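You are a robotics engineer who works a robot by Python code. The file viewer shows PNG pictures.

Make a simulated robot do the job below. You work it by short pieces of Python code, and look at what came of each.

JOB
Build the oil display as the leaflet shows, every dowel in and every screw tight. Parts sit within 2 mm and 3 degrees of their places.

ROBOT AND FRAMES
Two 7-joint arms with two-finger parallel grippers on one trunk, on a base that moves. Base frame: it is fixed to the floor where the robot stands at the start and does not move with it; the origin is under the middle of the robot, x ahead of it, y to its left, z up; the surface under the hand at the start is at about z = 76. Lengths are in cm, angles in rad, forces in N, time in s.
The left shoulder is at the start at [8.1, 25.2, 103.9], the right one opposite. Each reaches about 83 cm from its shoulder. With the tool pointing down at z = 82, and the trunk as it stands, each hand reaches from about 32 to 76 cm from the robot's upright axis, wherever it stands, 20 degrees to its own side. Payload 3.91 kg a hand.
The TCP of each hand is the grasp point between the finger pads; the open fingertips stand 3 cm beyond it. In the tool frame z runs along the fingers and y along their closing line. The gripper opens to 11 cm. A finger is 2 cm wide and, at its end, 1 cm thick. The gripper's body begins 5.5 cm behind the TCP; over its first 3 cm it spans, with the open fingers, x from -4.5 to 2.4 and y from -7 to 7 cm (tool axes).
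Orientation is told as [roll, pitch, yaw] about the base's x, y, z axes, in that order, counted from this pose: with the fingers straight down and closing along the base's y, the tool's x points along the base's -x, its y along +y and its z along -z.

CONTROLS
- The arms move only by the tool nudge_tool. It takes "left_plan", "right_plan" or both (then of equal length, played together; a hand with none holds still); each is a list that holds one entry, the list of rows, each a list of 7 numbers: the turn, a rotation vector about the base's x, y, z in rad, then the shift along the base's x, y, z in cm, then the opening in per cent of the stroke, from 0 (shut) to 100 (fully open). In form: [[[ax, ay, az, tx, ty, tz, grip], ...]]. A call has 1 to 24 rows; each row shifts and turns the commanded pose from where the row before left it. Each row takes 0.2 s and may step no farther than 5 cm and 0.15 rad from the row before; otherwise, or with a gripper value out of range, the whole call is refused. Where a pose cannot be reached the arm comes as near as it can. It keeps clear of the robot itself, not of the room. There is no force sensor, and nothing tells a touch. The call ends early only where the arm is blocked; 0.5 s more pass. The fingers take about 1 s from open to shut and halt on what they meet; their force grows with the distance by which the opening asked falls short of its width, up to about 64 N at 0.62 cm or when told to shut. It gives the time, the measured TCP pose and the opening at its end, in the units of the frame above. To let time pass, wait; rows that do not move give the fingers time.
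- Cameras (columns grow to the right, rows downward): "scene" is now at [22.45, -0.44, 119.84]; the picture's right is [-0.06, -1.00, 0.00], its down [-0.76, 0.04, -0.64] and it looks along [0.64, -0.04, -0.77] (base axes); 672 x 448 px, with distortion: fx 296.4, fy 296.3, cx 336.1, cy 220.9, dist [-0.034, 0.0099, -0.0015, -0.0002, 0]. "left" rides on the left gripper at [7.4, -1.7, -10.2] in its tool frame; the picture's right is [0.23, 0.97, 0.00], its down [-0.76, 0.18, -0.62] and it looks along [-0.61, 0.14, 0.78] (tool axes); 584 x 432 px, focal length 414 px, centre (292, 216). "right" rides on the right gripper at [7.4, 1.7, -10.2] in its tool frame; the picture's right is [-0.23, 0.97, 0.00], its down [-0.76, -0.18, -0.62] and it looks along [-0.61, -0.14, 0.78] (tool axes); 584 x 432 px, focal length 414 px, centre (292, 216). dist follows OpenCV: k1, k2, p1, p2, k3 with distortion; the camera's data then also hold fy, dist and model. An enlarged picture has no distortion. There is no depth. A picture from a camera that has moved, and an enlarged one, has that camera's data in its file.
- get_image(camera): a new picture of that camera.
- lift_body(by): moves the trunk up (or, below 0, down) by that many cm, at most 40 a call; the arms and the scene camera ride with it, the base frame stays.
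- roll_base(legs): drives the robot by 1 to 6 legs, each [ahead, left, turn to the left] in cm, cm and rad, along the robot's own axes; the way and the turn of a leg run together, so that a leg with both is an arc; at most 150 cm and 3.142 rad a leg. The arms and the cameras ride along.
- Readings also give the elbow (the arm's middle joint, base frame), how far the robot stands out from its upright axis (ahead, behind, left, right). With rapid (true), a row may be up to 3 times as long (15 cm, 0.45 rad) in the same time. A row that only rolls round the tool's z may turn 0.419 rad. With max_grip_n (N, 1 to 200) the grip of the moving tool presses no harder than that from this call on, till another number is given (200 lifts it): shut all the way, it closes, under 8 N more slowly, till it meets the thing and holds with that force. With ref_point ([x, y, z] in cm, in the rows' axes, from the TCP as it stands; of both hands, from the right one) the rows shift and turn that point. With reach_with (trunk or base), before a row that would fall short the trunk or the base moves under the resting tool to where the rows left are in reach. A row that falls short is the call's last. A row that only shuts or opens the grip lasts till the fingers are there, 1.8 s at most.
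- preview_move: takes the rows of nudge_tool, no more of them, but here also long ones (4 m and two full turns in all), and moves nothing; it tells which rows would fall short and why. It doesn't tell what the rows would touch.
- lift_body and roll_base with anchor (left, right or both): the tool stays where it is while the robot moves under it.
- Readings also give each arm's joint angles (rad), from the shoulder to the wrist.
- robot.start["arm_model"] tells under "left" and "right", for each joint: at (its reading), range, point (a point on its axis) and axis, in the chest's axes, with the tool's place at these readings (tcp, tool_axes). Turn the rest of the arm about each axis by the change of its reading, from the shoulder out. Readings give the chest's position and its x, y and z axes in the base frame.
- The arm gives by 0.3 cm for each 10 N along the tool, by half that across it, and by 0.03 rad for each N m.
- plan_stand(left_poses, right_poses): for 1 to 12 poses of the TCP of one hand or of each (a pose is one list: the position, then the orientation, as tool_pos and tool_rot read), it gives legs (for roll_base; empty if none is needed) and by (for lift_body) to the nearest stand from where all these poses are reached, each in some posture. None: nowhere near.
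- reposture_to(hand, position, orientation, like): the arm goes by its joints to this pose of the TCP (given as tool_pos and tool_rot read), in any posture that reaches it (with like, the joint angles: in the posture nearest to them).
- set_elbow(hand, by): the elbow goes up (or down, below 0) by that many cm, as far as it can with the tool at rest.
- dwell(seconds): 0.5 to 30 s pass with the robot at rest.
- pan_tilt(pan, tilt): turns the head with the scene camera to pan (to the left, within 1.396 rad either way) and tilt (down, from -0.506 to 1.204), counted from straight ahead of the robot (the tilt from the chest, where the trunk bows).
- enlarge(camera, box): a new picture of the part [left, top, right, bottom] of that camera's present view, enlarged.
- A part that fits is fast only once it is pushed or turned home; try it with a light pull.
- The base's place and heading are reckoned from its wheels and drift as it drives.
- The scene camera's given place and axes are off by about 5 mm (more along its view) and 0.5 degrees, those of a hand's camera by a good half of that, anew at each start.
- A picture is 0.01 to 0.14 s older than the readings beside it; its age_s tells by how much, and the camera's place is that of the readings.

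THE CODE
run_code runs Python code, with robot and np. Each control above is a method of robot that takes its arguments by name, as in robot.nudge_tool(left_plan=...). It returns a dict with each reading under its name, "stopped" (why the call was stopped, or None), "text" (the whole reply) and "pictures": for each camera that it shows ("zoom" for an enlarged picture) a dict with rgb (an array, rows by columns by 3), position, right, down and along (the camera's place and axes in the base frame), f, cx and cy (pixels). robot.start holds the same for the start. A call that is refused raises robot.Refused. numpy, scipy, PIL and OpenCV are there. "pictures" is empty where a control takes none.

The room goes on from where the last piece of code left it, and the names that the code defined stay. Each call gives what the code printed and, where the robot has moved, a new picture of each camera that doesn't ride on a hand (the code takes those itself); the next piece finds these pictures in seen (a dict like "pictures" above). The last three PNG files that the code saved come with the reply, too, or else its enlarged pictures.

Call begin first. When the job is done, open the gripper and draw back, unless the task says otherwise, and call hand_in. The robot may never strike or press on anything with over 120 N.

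Request:
begin()

```text
The code runs in /workdir/runs/start0.
time: 0.0
left_tool_pos: [49.28, 22.29, 101.92]
left_tool_rot: [0.0, 0.0, 0.001]
left_finger_gap: 11.0
left_joint angles: [2.246, 0.742, -1.162, 1.792, 1.752, -2.011, 1.107]
left_elbow: [34.05, 45.64, 107.56]
right_tool_pos: [33.02, -15.58, 104.4]
right_tool_rot: [0.002, -0.001, -0.001]
right_finger_gap: 11.0
right_joint angles: [2.276, 0.63, -0.963, 2.251, 2.112, -2.009, 1.775]
right_elbow: [36.12, -42.96, 108.66]
trunk travel left (down, up): [-30.0, 21.4]
robot x, y, heading: [0.16, -0.16, -0.002]
stands out: [54.2, 31.6, 53.3, 50.4]
chest position: [6.4, -0.06, 104.9]
chest axes: [[0.8328, 0.0, -0.5536], [0.0, 1.0, 0.0], [0.5536, 0.0, 0.8328]]
head pan, tilt: [-0.056, 0.871]
at 0 s; pictures: scene
```

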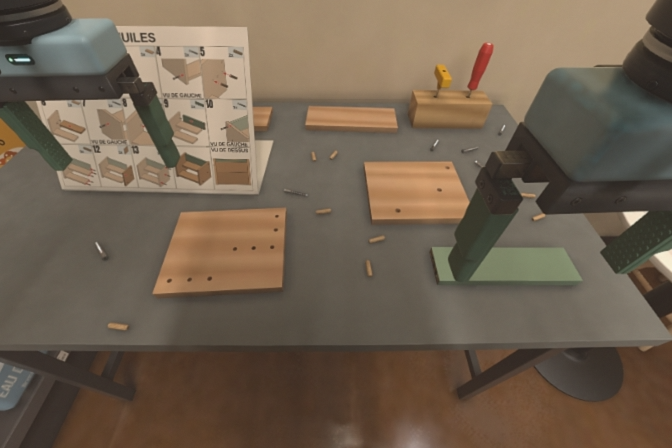

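```python
import time, json
print(robot.start.keys())
print(robot.start['text'] if 'text' in robot.start else '')
print(json.dumps(robot.start['arm_model'], default=lambda x: np.array(x).tolist())[:4000])
for k,v in robot.start['pictures'].items():
    print(k, {a:(b if a!='rgb' else b.shape) for a,b in v.items()})
from PIL import Image
for c in ['left','right']:
    r=robot.get_image(camera=c)
    p=r['pictures'][c]
    print({a:(b if a!='rgb' else b.shape) for a,b in p.items()})
    Image.fromarray(p['rgb']).save(c+'.png')
```

```text
dict_keys(['stopped', 'text', 'time', 'left_tool_pos', 'left_tool_rot', 'left_finger_gap', 'left_joint angles', 'left_elbow', 'right_tool_pos', 'right_tool_rot', 'right_finger_gap', 'right_joint angles', 'right_elbow', 'trunk travel left (down, up)', 'robot x, y, heading', 'stands out', 'chest position', 'chest axes', 'head pan, tilt', 'pictures', 'arm_model'])
time: 0.0
left_tool_pos: [49.28, 22.29, 101.92]
left_tool_rot: [0.0, 0.0, 0.001]
left_finger_gap: 11.0
left_joint angles: [2.246, 0.742, -1.162, 1.792, 1.752, -2.011, 1.107]
left_elbow: [34.05, 45.64, 107.56]
right_tool_pos: [33.02, -15.58, 104.4]
right_tool_rot: [0.002, -0.001, -0.001]
right_finger_gap: 11.0
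right_joint angles: [2.276, 0.63, -0.963, 2.251, 2.112, -2.009, 1.775]
right_elbow: [36.12, -42.96, 108.66]
trunk travel left (down, up): [-30.0, 21.4]
robot x, y, heading: [0.16, -0.16, -0.002]
stands out: [54.2, 31.6, 53.3, 50.4]
chest position: [6.4, -0.06, 104.9]
chest axes: [[0.8328, 0.0, -0.5536], [0.0, 1.0, 0.0], [0.5536, 0.0, 0.8328]]
head pan, tilt: [-0.056, 0.871]
{"left": {"at": [2.24572, 0.74229, -1.16204, 1.79315, 1.75214, -2.0101, 1.10602], "range": [[-1.15192, 2.96706], [-0.40143, 2.56563], [-2.56563, 2.56563], [0.03491, 2.51327], [-2.86234, 2.86234], [-2.00713, 2.00713], [-3.00197, 3.00197]], "point": [[2.0, 18.2, 0.0], [2.0, 25.2, 0.0], [7.74, 31.95, 4.6], [21.86, 45.67, 17.42], [24.71, 39.25, 24.92], [26.86, 22.35, 37.02], [29.91, 22.35, 32.44]], "axis": [[0.0, -1.0, 0.0], [-0.6249, 0.0, 0.7807], [-0.5754, -0.6759, -0.4605], [0.7831, -0.2929, -0.5485], [-0.1032, 0.8087, -0.5791], [-0.7444, -0.4489, -0.4943], [-0.5532, 0.0001, 0.833]], "slides": [false, false, false, false, false, false, false], "tcp": [37.38, 22.35, 21.19], "tool_axes": [[-0.833, -0.0008, -0.5532], [-0.0006, 1.0, -0.0006], [0.5532, -0.0001, -0.833]]}, "right": {"at": [2.27556, 0.62971, -0.96377, 2.25095, 2.11185, -2.00957, 1.77517], "range": [[-1.15192, 2.96706], [-0.40143, 2.56563], [-2.56563, 2.56563], [0.03491, 2.51327], [-2.86234, 2.86234], [-2.00713, 2.00713], [-3.00197, 3.00197]], "point": [[2.0, -18.2, 0.0], [2.0, -25.2, 0.0], [8.15, -31.08, 5.23], [22.49, -42.81, 19.67], [20.1, -34.21, 24.78], [12.0, -15.69, 30.05], [15.04, -15.69, 25.47]], "axis": [[0.0, -1.0, 0.0], [0.6479, 0.0, -0.7617], [0.6157, -0.5888, 0.5236], [-0.788, -0.4611, 0.408], [-0.3881, 0.8864, 0.2521], [0.8155, 0.2029, 0.542], [0.5536, 0.0, -0.8328]], "slides": [false, false, false, false, false, false, false],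 "tcp": [22.51, -15.7, 14.22], "tool_axes": [[-0.8328, 0.0001, -0.5536], [0.0001, 1.0, 0.0], [0.5536, 0.0, -0.8328]]}}
scene {'position': array([ 22.45,  -0.44, 119.84]), 'right': array([-0.0557, -0.9984,  0.    ]), 'down': array([-0.7639,  0.0426, -0.6439]), 'along': array([ 0.6429, -0.0359, -0.7651]), 'f': 296.4, 'cx': 336.1, 'cy': 220.9, 'fy': 296.3, 'dist': array([-0.034 ,  0.0099, -0.0015, -0.0002,  0.    ]), 'model': 'radial', 'age_s': 0.034, 'rgb': (448, 672, 3)}
right {'position': array([ 25.59, -13.9 , 114.48]), 'right': array([0.227 , 0.9739, 0.0013]), 'down': array([ 0.761 , -0.1781,  0.6239]), 'along': array([ 0.6078, -0.1407, -0.7816]), 'f': 413.8, 'cx': 292.0, 'cy': 216.0, 'age_s': 0.051, 'rgb': (432, 584, 3)}
left {'position': array([ 41.91,  20.73, 112.45]), 'right': array([-2.281e-01,  9.737e-01,  6.000e-04]), 'down': array([0.7619, 0.1782, 0.6227]), 'along': array([ 0.6062,  0.1425, -0.7824]), 'f': 413.8, 'cx': 292.0, 'cy': 216.0, 'age_s': 0.023, 'rgb': (432, 584, 3)}
{'position': array([ 41.91,  20.73, 112.45]), 'right': array([-2.281e-01,  9.737e-01,  6.000e-04]), 'down': array([0.7619, 0.1782, 0.6227]), 'along': array([ 0.6062,  0.1425, -0.7824]), 'f': 413.8, 'cx': 292.0, 'cy': 216.0, 'age_s': 0.023, 'rgb': (432, 584, 3)}
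{'position': array([ 25.59, -13.9 , 114.48]), 'right': array([0.227 , 0.9739, 0.0013]), 'down': array([ 0.761 , -0.1781,  0.6239]), 'along': array([ 0.6078, -0.1407, -0.7816]), 'f': 413.8, 'cx': 292.0, 'cy': 216.0, 'age_s': 0.051, 'rgb': (432, 584, 3)}
at 0 s; pictures: left.png, right.png
```

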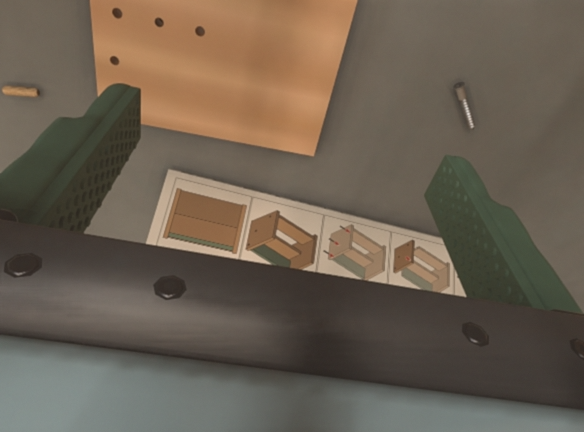

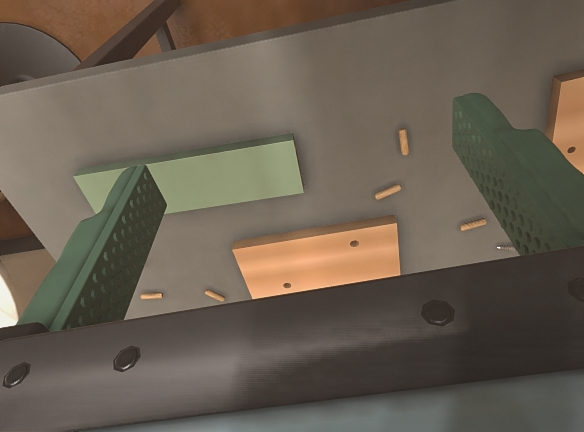

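```python
lib = r'''
import numpy as np, cv2, time
from PIL import Image, ImageDraw
from scipy.spatial.transform import Rotation as Rot
R0 = np.diag([-1.,1.,-1.])
S = {}
def upd(r):
    for k,v in r.items():
        if k not in ('pictures',): S[k]=v
    return r
def rpy2R(rpy): return Rot.from_euler('xyz', rpy).as_matrix() @ R0
def R2rpy(R): return Rot.from_matrix(R @ R0.T).as_euler('xyz')
def pos(h): return np.array(S[h+'_tool_pos'],float)
def ori(h): return rpy2R(S[h+'_tool_rot'])
def Rz(a): return Rot.from_rotvec([0,0,a]).as_matrix()
def Ry(a): return Rot.from_rotvec([0,a,0]).as_matrix()
def Rx(a): return Rot.from_rotvec([a,0,0]).as_matrix()
def unit(v): v=np.array(v,float); return v/np.linalg.norm(v)
def st(h=None):
    for hh in ([h] if h else ['left','right']):
        print(hh, S[hh+'_tool_pos'], S[hh+'_tool_rot'], 'gap',S[hh+'_finger_gap'], 'q',S[hh+'_joint angles'],'elb',S[hh+'_elbow'])
'''
open('lib0.py','w').write(lib)
exec(lib)
upd(robot.start)
r=robot.preview_move(left_plan=[[[0,0,0,-15,18,8,100]]], right_plan=[[[0,0,0,0,-22,6,100]]])
print(r['text'])
```

```text
left hand would fall short: row 1 (row 1: joint 1, 6 at its end (1 is at the shoulder); short by 4.7 cm and 0.0 rad; another posture of the arm reaches the last pose; with reach_with the robot looks for a place from which the rows are in reach)
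right hand would fall short: row 1 (row 1: joint 1, 6 at its end (1 is at the shoulder); short by 4.2 cm and 0.0 rad; another posture of the arm reaches the last pose; with reach_with the robot looks for a place from which the rows are in reach)
at 0 s; pictures: scene
```

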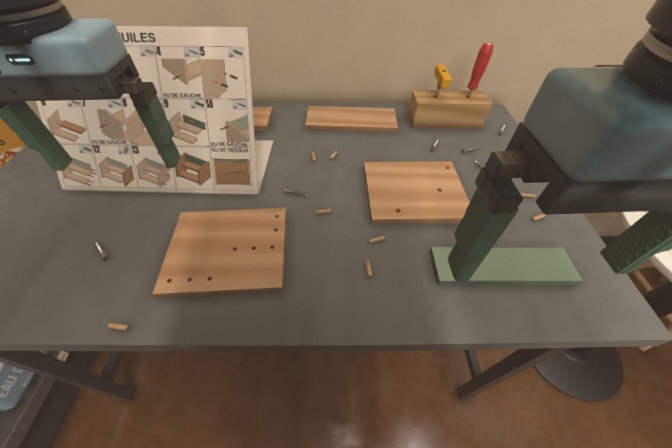

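```python
for l,rr in [([-15,20,-4],[0,-25,-6]),([-12,22,0],[3,-25,-3]),([-18,22,-6],[-3,-28,-8])]:
    r=robot.preview_move(left_plan=[[[0,0,0,*l,100]]], right_plan=[[[0,0,0,*rr,100]]])
    print(l,rr,r['text'])
```

```text
[-15, 20, -4] [0, -25, -6] every row is in reach
[-12, 22, 0] [3, -25, -3] every row is in reach
[-18, 22, -6] [-3, -28, -8] every row is in reach
at 0 s; pictures: scene
```

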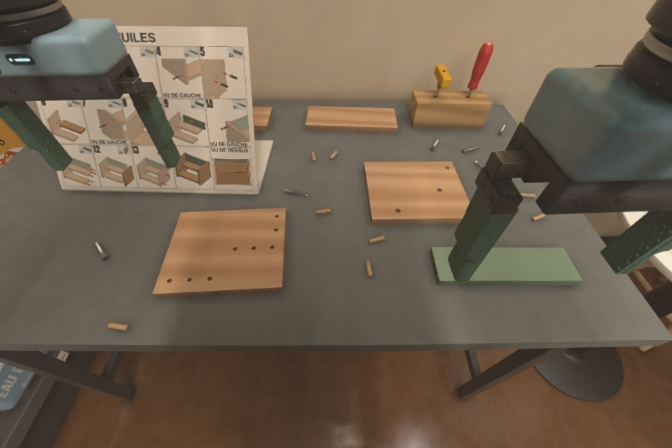

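```python
L=[[0,0,0,-3,1,0,100]]*4+[[0,0,0,-0.75,4,-1,100]]*4
R=[[0,0,0,0,-25/8,-6/8,100]]*8
r=upd(robot.nudge_tool(left_plan=[L], right_plan=[R]))
print(r['text'])
r=robot.enlarge(camera='scene', box=[20,15,280,200])
p=r['pictures']['zoom']
print({a:(b if a!='rgb' else b.shape) for a,b in p.items()})
```

```text
time: 2.2
left_tool_pos: [34.82, 42.32, 98.2]
left_tool_rot: [-0.002, 0.0, 0.001]
left_finger_gap: 11.0
left_joint angles: [2.438, 1.555, -1.388, 2.197, 1.861, -1.939, 0.698]
left_elbow: [11.28, 58.38, 105.23]
right_tool_pos: [32.93, -40.55, 98.48]
right_tool_rot: [0.002, -0.001, -0.001]
right_finger_gap: 11.0
right_joint angles: [2.332, 1.567, -1.243, 2.278, 1.915, -1.946, 0.777]
right_elbow: [11.08, -58.6, 105.19]
left joints allow a turn about the tool's z of: [3.665, -2.269]
right joints allow a turn about the tool's z of: [2.094, -3.665]
trunk travel left (down, up): [-30.0, 21.4]
robot x, y, heading: [0.17, -0.16, -0.002]
stands out: [40.1, 31.6, 65.2, 65.2]
chest position: [6.49, 0.05, 104.81]
chest axes: [[0.832, 0.0, -0.5548], [0.0, 1.0, 0.0], [0.5548, 0.0, 0.832]]
head pan, tilt: [-0.056, 0.871]
{'position': array([ 22.52,  -0.44, 119.71]), 'right': array([-0.0557, -0.9984,  0.    ]), 'down': array([-0.7641,  0.0426, -0.6436]), 'along': array([ 0.6426, -0.0359, -0.7653]), 'f': 699.1, 'cx': 785.0, 'cy': 497.3, 'age_s': 0.028, 'rgb': (448, 672, 3)}
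at 2 s; pictures: scene, 011_zoom.png
```

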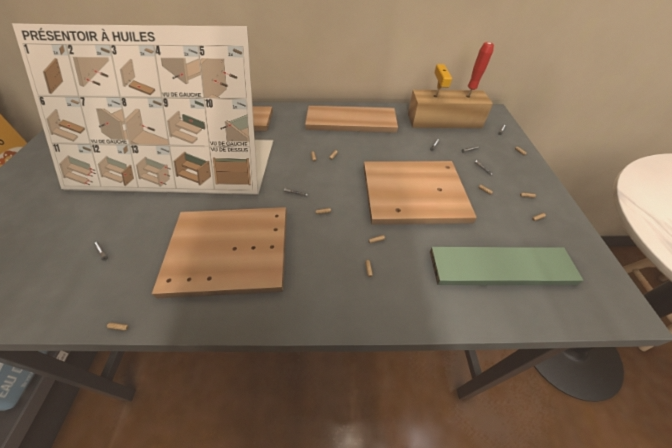

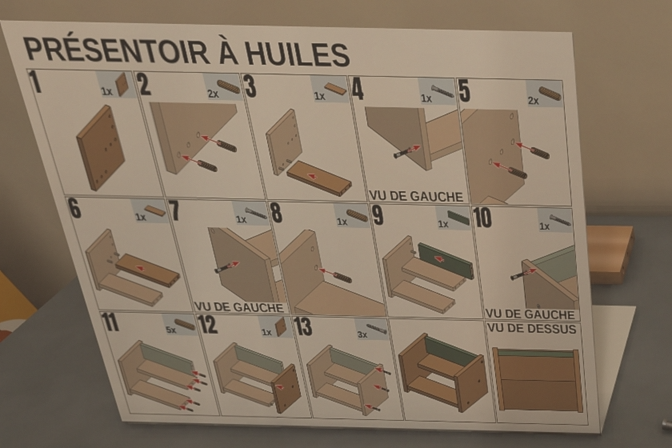

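```python
def zoom(cam, box):
    r=robot.enlarge(camera=cam, box=[float(b) for b in box]); return r['pictures']['zoom']
def save(img,name,scale=1):
    if isinstance(img,dict): img=img['rgb']
    im=Image.fromarray(np.ascontiguousarray(img))
    if scale!=1: im=im.resize((int(im.width*scale),int(im.height*scale)),Image.BICUBIC)
    im.save(name)
for i,b in enumerate([[18,38,130,112],[110,38,222,112],[150,38,262,112]]):
    p=zoom('scene',b); save(p,f'z{i}.png',1.6)
```

```text
at 2 s; pictures: z0.png, z1.png, z2.png
```

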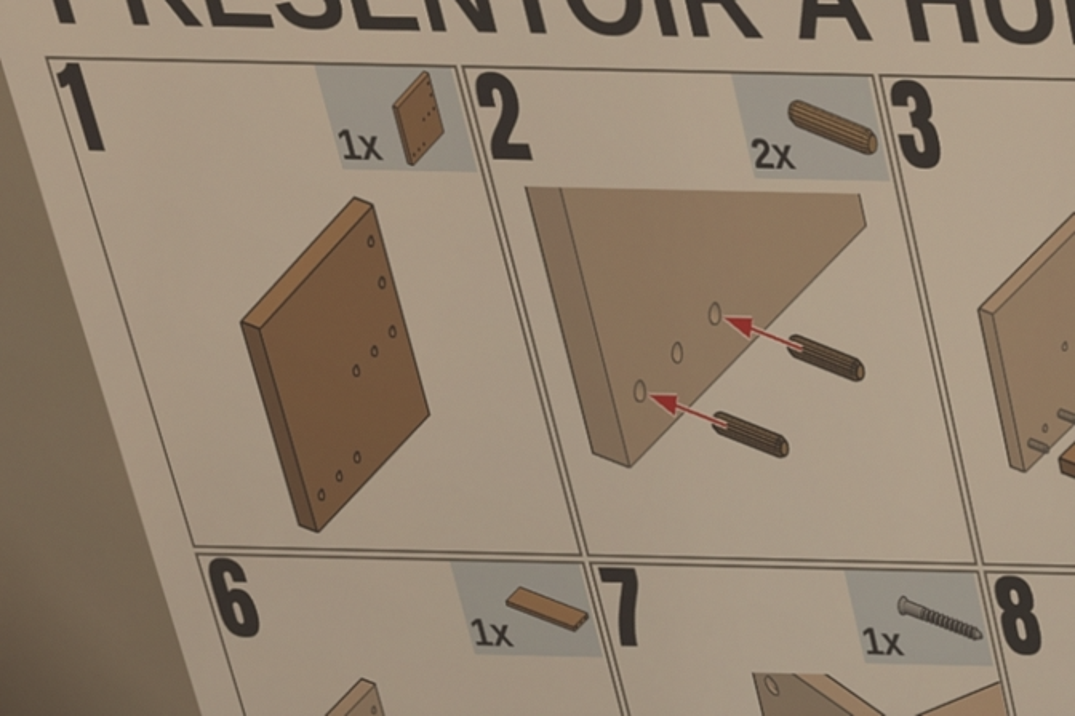

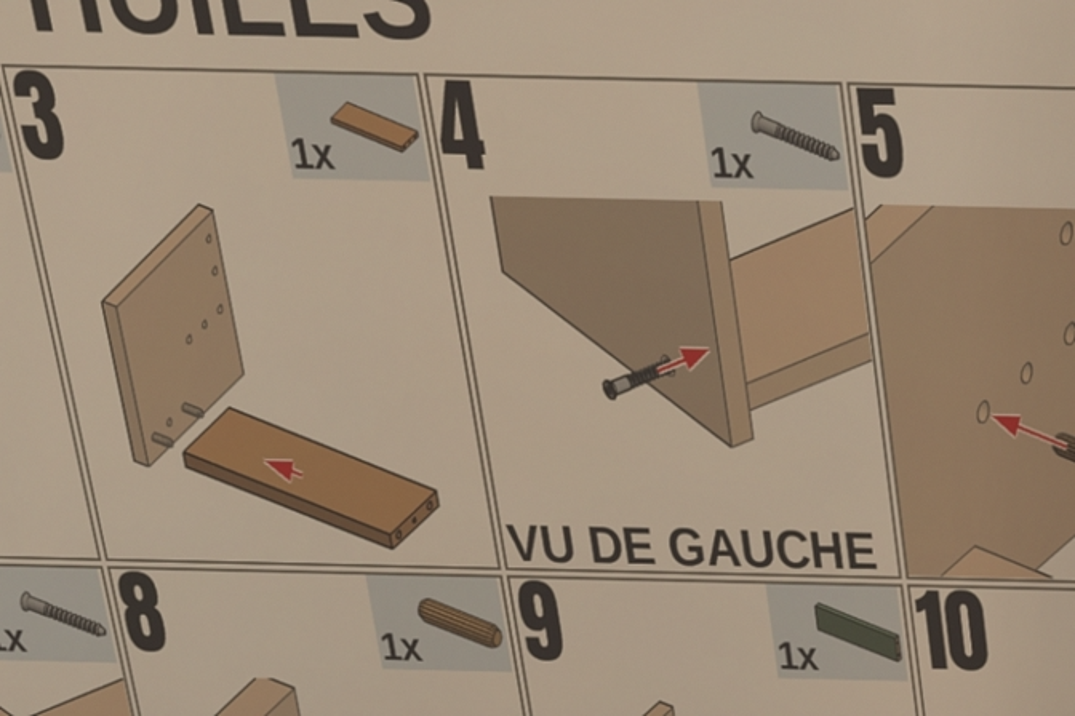

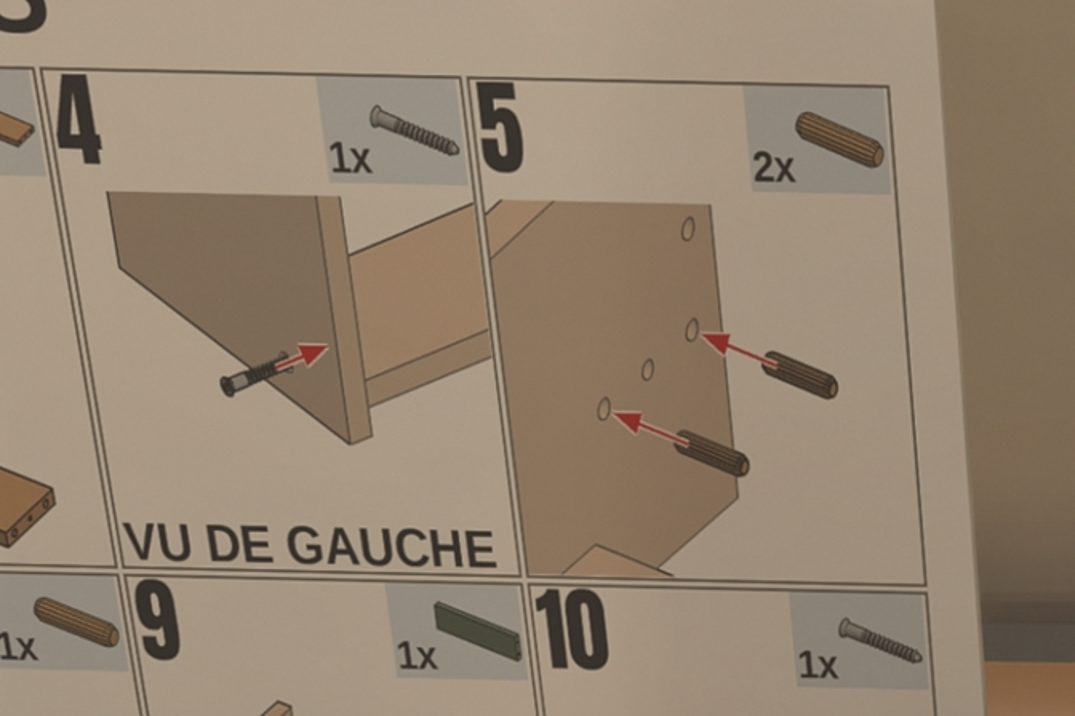

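```python
for i,b in enumerate([[32,85,144,159],[100,85,212,159],[155,85,267,159]]):
    p=zoom('scene',b); save(p,f'z{i}.png',1.6)
```

```text
at 2 s; pictures: z0.png, z1.png, z2.png
```

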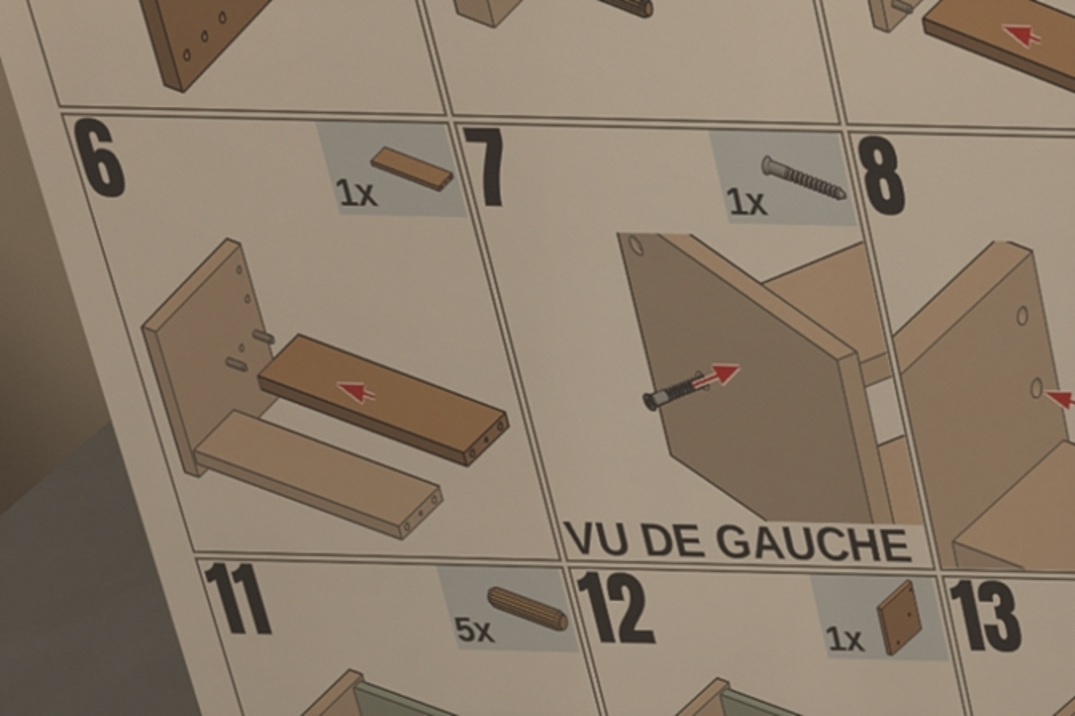

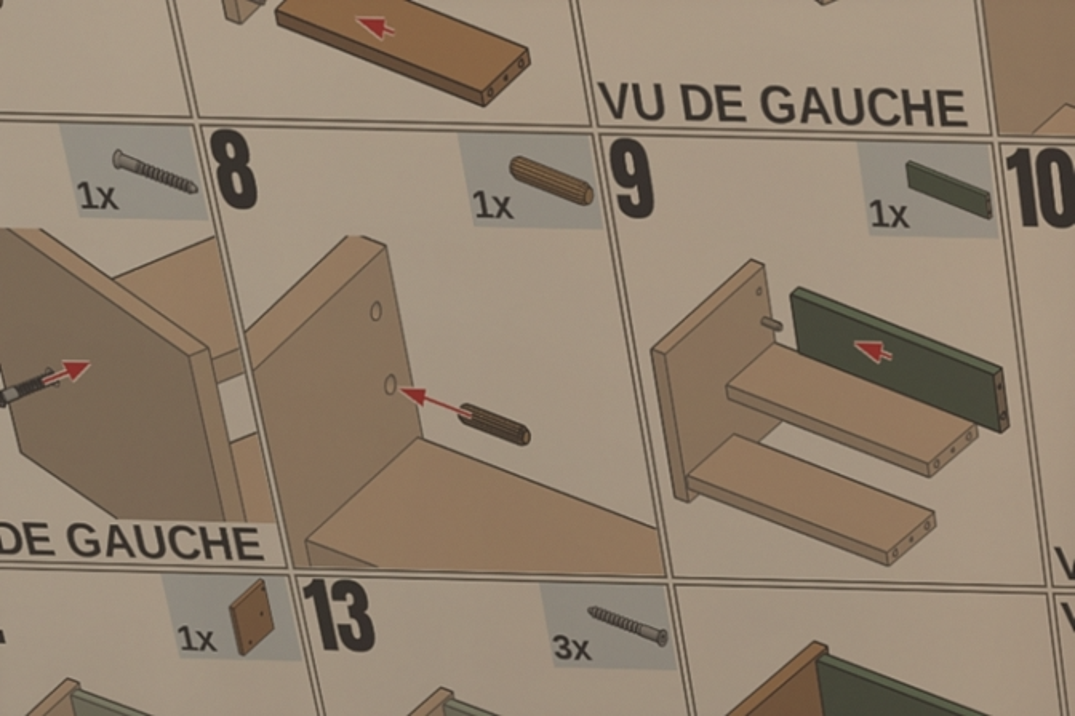

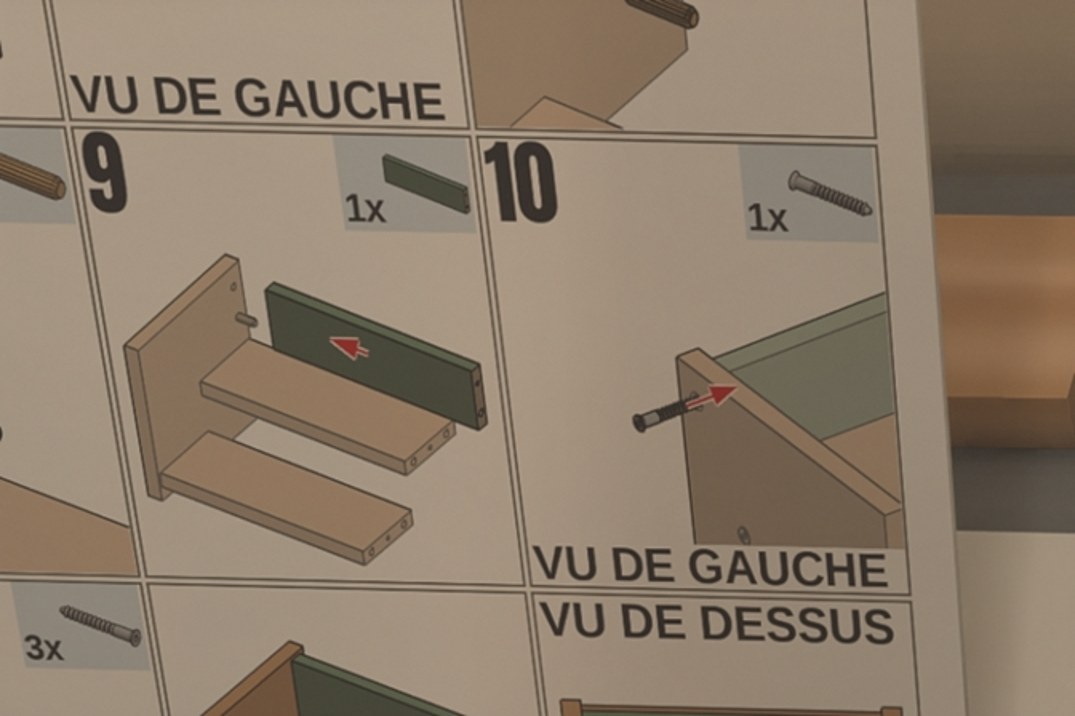

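```python
for i,b in enumerate([[45,130,157,204],[155,130,267,204]]):
    p=zoom('scene',b); save(p,f'z{i}.png',1.6)
```

```text
at 2 s; pictures: z0.png, z1.png
```

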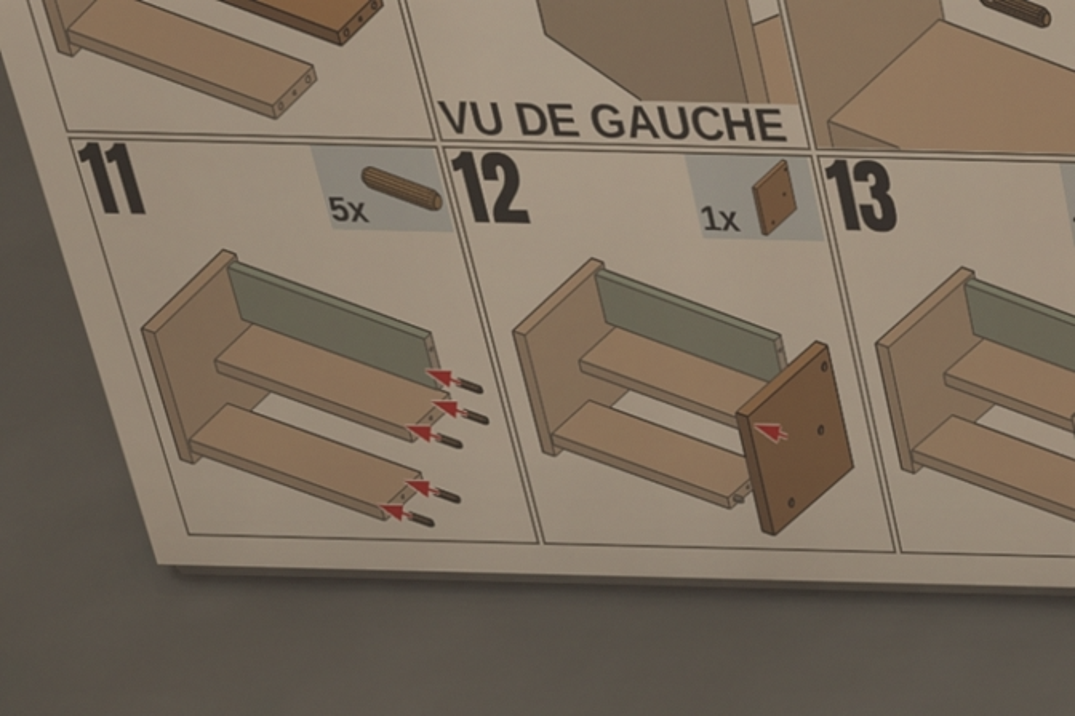

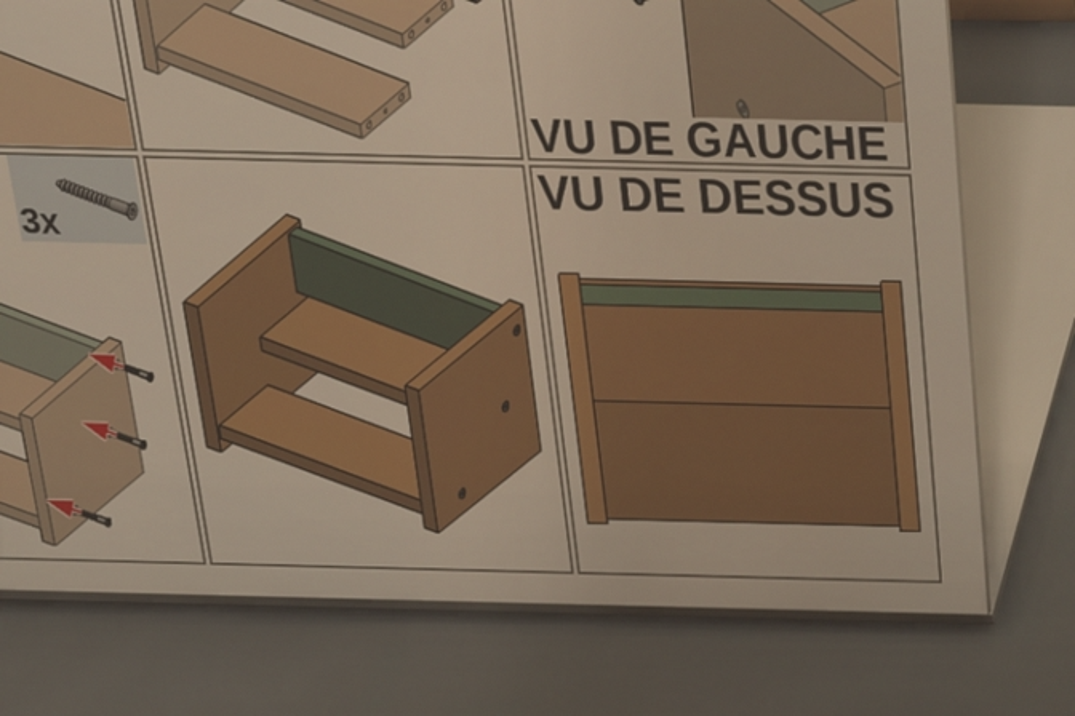

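```python
for i,b in enumerate([[390,35,540,135],[420,125,570,235],[240,95,410,210]]):
    p=zoom('scene',b); save(p,f'z{i}.png',1.6)
```

```text
at 2 s; pictures: z0.png, z1.png, z2.png
```

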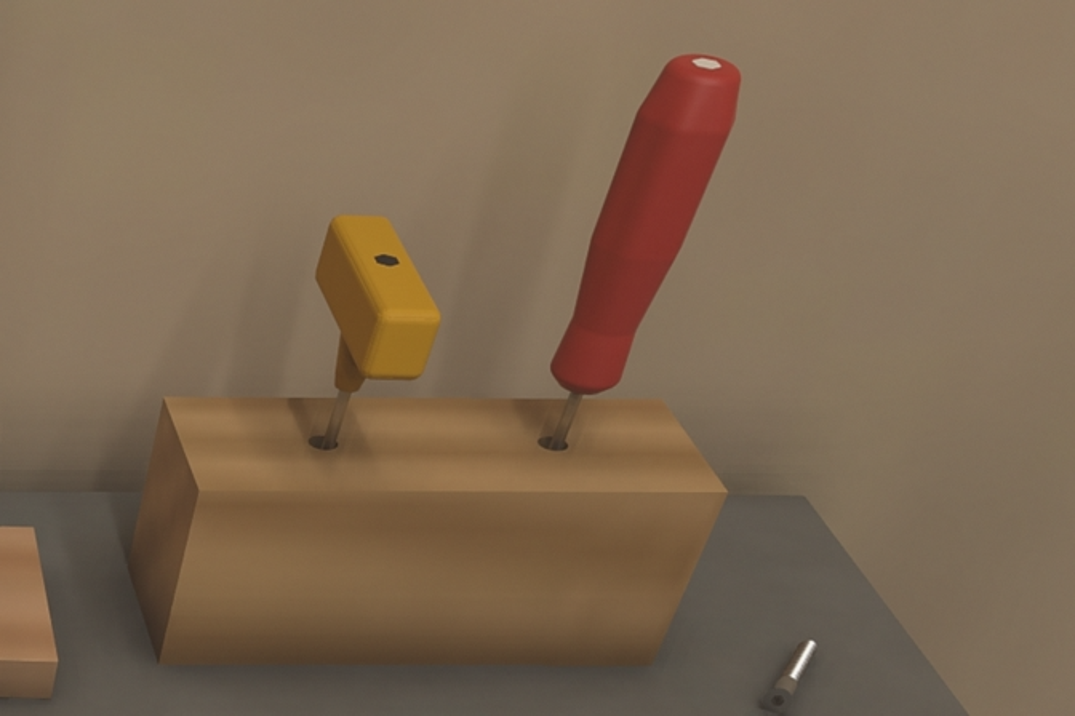

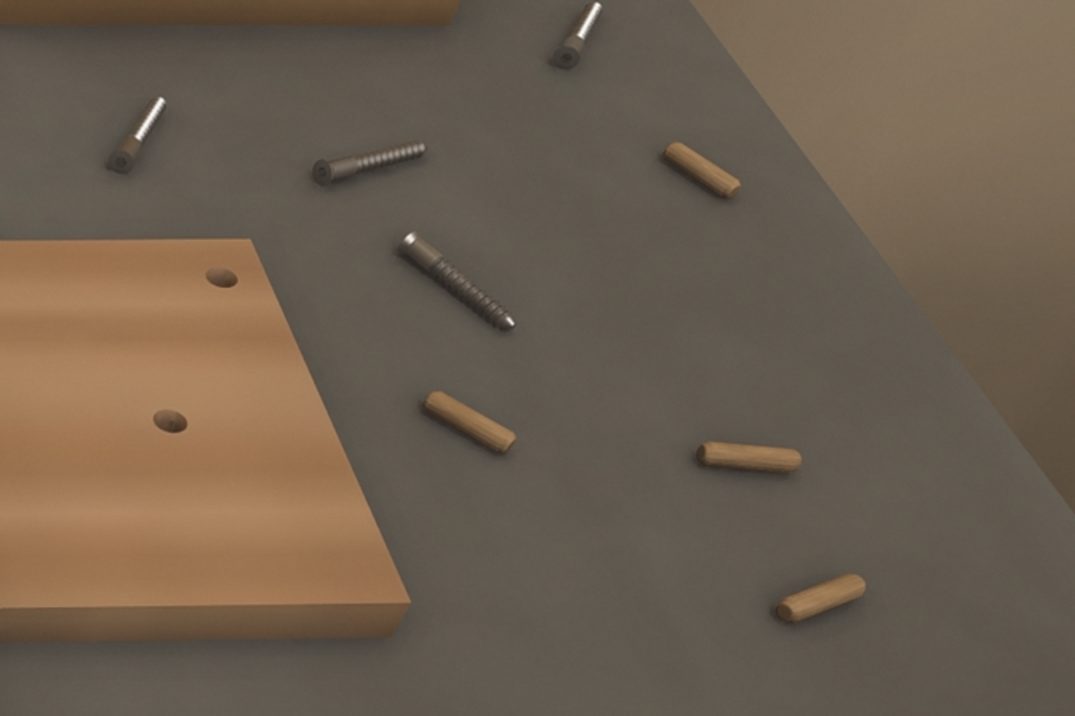

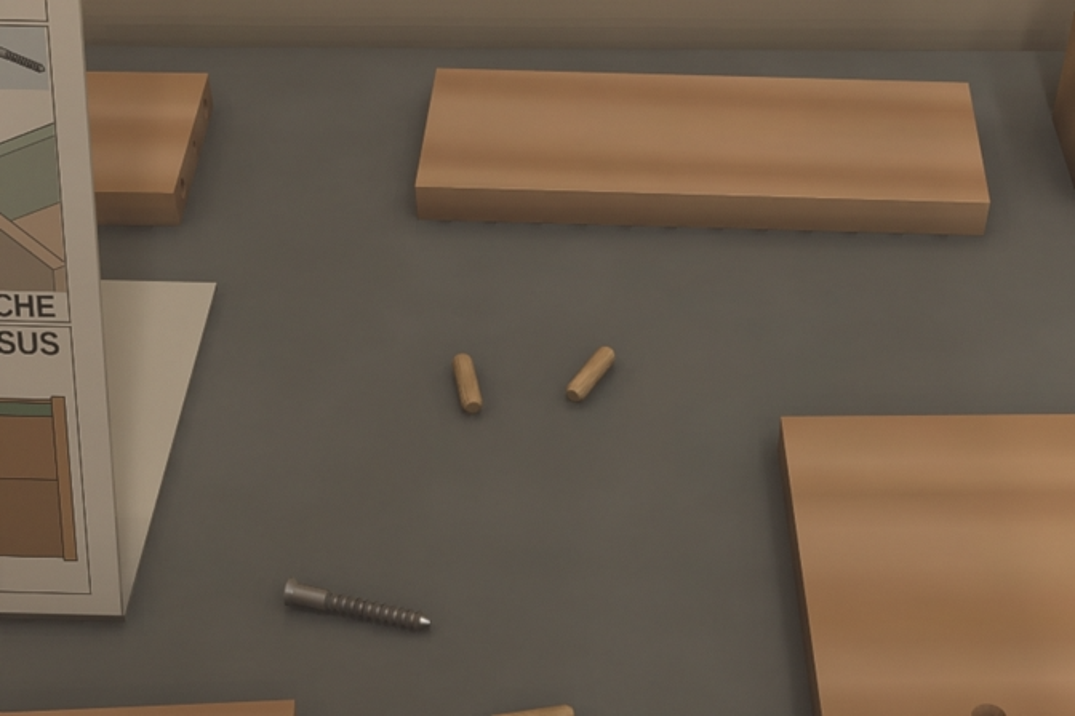

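```python
for i,b in enumerate([[140,195,305,305],[355,150,485,235],[420,215,590,310]]):
    p=zoom('scene',b); save(p,f'z{i}.png',1.6)
```

```text
at 2 s; pictures: z0.png, z1.png, z2.png
```

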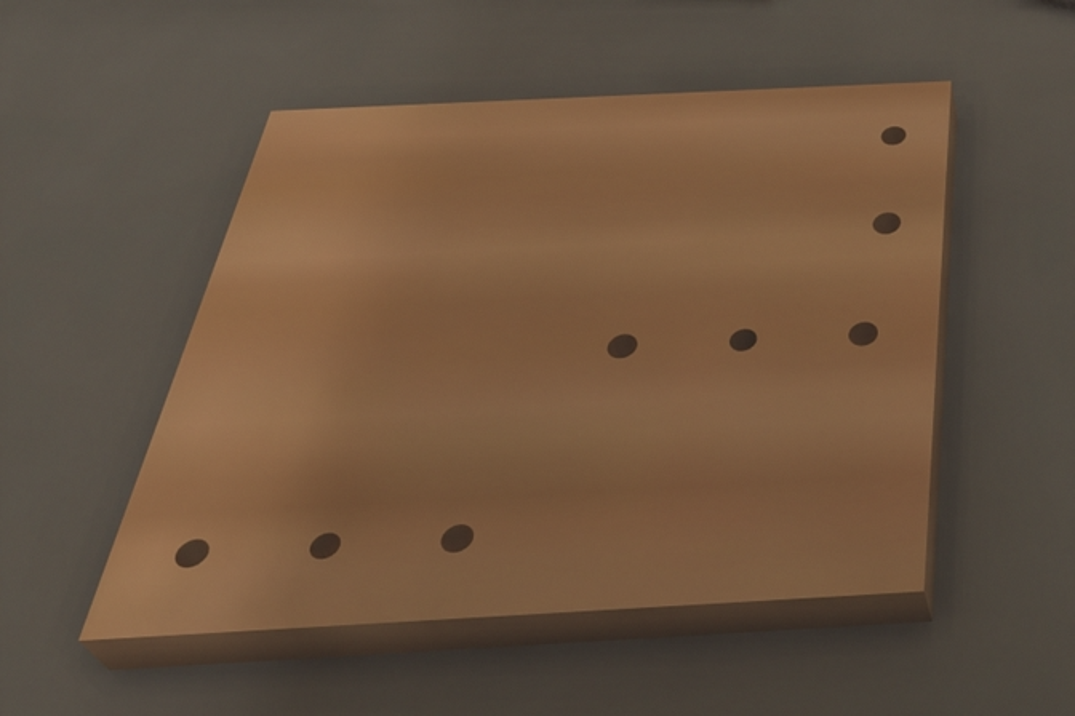

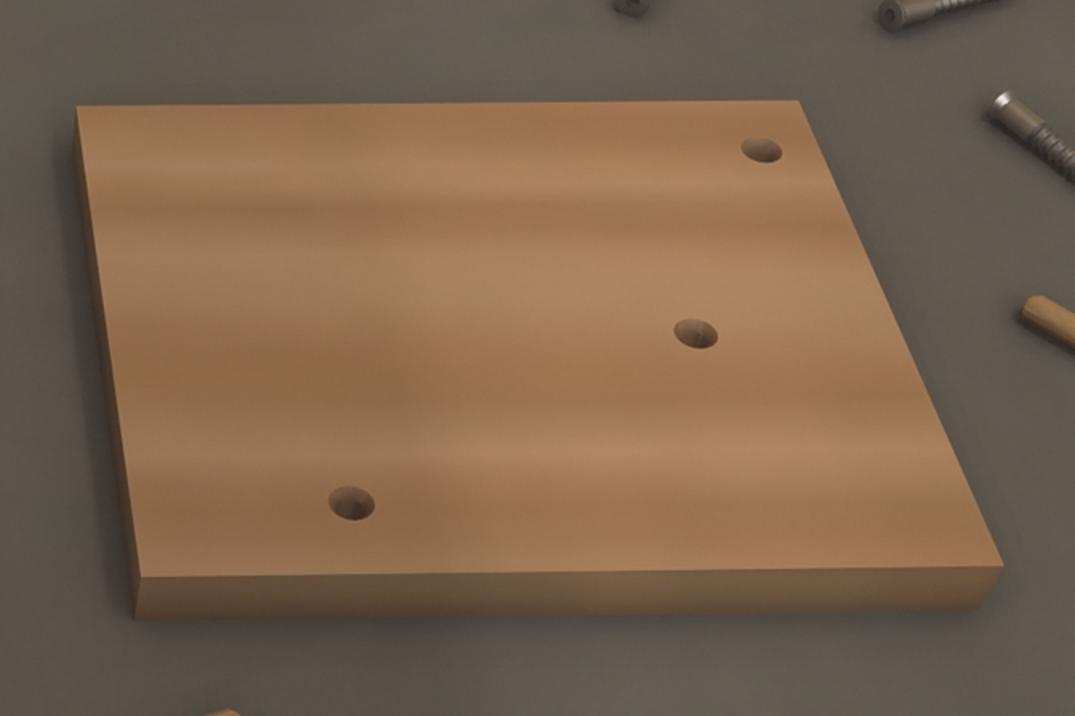

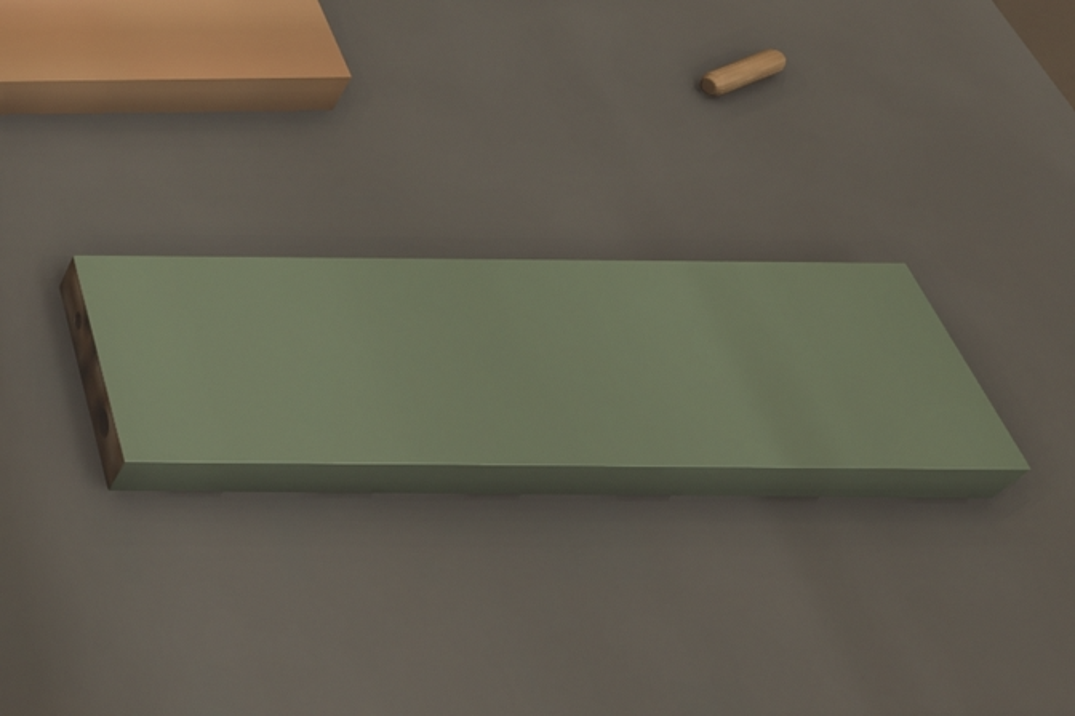

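```python
lib = r'''
def zoom(cam, box):
    r=robot.enlarge(camera=cam, box=[float(b) for b in box]); return r['pictures']['zoom']
def save(img,name,scale=1):
    if isinstance(img,dict): img=img['rgb']
    im=Image.fromarray(np.ascontiguousarray(img))
    if scale!=1: im=im.resize((int(im.width*scale),int(im.height*scale)),Image.BICUBIC)
    im.save(name)
def camR(p): return np.stack([p['right'],p['down'],p['along']],1)
def proj(p,X):
    X=np.asarray(X,float); sh=X.shape[:-1]
    c=(X.reshape(-1,3)-p['position'])@camR(p)
    x=c[:,0]/c[:,2]; y=c[:,1]/c[:,2]
    if 'dist' in p:
        k1,k2,p1,p2,k3=p['dist']; r2=x*x+y*y; g=1+k1*r2+k2*r2**2+k3*r2**3
        x,y=x*g+2*p1*x*y+p2*(r2+2*x*x), y*g+p1*(r2+2*y*y)+2*p2*x*y
    return np.stack([p['f']*x+p['cx'],p.get('fy',p['f'])*y+p['cy']],1).reshape(*sh,2)
def ray(p,uv):
    uv=np.asarray(uv,float).reshape(-1,2)
    if 'dist' in p:
        K=np.array([[p['f'],0,p['cx']],[0,p.get('fy',p['f']),p['cy']],[0,0,1]])
        n=cv2.undistortPoints(uv.reshape(-1,1,2),K,np.array(p['dist'])).reshape(-1,2)
    else: n=(uv-[p['cx'],p['cy']])/p['f']
    d=np.c_[n,np.ones(len(n))]@camR(p).T
    return d/np.linalg.norm(d,axis=1,keepdims=True)
def onz(p,uv,z):
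    d=ray(p,uv); t=(z-p['position'][2])/d[:,2]
    X=p['position']+d*t[:,None]
    return X[0] if np.ndim(uv)==1 else X
def onplane(p,uv,P0,n):
    d=ray(p,uv); t=((np.array(P0)-p['position'])@n)/(d@n)
    X=p['position']+d*t[:,None]
    return X[0] if np.ndim(uv)==1 else X
def topmap(p,z,xr,yr,res,grid=5,lab=True):
    xs=np.arange(xr[1],xr[0],-res); ys=np.arange(yr[1],yr[0],-res)
    Y,X=np.meshgrid(ys,xs); uv=proj(p,np.stack([X,Y,np.full_like(X,z)],-1)).astype(np.float32)
    im=cv2.remap(p['rgb'],uv[...,0]-PO,uv[...,1]-PO,cv2.INTER_CUBIC)
    if grid:
        ov=im.copy()
        for x in np.arange(np.ceil(xr[0]/grid)*grid,xr[1]+1e-6,grid):
            r=int(round((xr[1]-x)/res)); cv2.line(ov,(0,r),(im.shape[1],r),(0,255,255),1)
        for y in np.arange(np.ceil(yr[0]/grid)*grid,yr[1]+1e-6,grid):
            c=int(round((yr[1]-y)/res)); cv2.line(ov,(c,0),(c,im.shape[0]),(0,255,255),1)
        im=cv2.addWeighted(ov,0.25,im,0.75,0)
        for x in np.arange(np.ceil(xr[0]/grid)*grid,xr[1]+1e-6,grid):
            r=int(round((xr[1]-x)/res)); cv2.putText(im,'%g'%round(x,2),(2,r-2),0,0.4,(255,255,0),1)
        for y in np.arange(np.ceil(yr[0]/grid)*grid,yr[1]+1e-6,grid):
            c=int(round((yr[1]-y)/res)); cv2.putText(im,'%g'%round(y,2),(c+2,12),0,0.4,(255,255,0),1)
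    return im
PO=0.0
'''
open('lib1.py','w').write(lib); exec(lib)
np.set_printoptions(precision=3,suppress=True,linewidth=160)
r=robot.get_image(camera='scene'); sc0=r['pictures']['scene']
save(topmap(sc0,76.0,(30,110),(-65,70),0.1),'map.png')
```

```text
at 2 s; pictures: map.png
```

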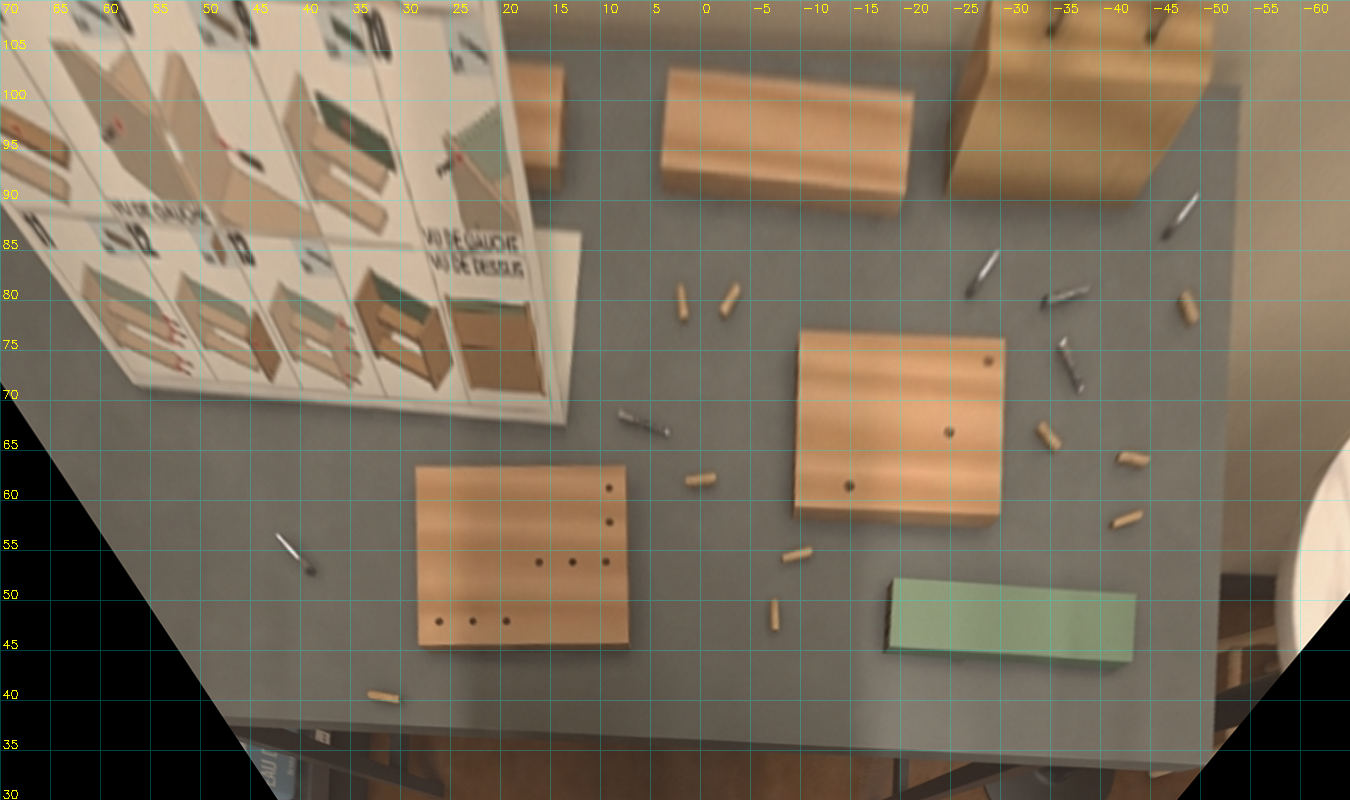

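```python
t0=time.time()
ims=[]
for pan,tilt in [(0.8,0.7),(-0.9,0.7),(0,1.2),(0,0.4)]:
    r=upd(robot.pan_tilt(pan=pan,tilt=tilt))
    ims.append(r['pictures']['scene']['rgb'] if r['pictures'] else robot.get_image(camera='scene')['pictures']['scene']['rgb'])
save(np.vstack([np.hstack(ims[:2]),np.hstack(ims[2:])]),'around.png')
r=upd(robot.pan_tilt(pan=0,tilt=0.87))
print(r['text'], time.time()-t0)
```

```text
time: 10.4
left_tool_pos: [34.78, 42.32, 98.21]
left_tool_rot: [0.0, 0.0, 0.001]
left_finger_gap: 11.0
left_joint angles: [2.44, 1.555, -1.388, 2.197, 1.861, -1.939, 0.7]
left_elbow: [11.42, 58.55, 105.25]
right_tool_pos: [32.88, -40.58, 98.48]
right_tool_rot: [0.002, -0.001, -0.001]
right_finger_gap: 11.0
right_joint angles: [2.332, 1.567, -1.243, 2.278, 1.915, -1.946, 0.777]
right_elbow: [10.59, -58.33, 105.35]
trunk travel left (down, up): [-30.0, 21.4]
robot x, y, heading: [0.16, -0.16, -0.002]
stands out: [40.1, 31.6, 65.2, 65.2]
chest position: [6.45, 0.05, 104.82]
chest axes: [[0.8322, 0.0, -0.5545], [0.0, 1.0, 0.0], [0.5545, 0.0, 0.8322]]
head pan, tilt: [0.002, 0.869] 7.981595993041992
at 10 s; pictures: scene, around.png
```

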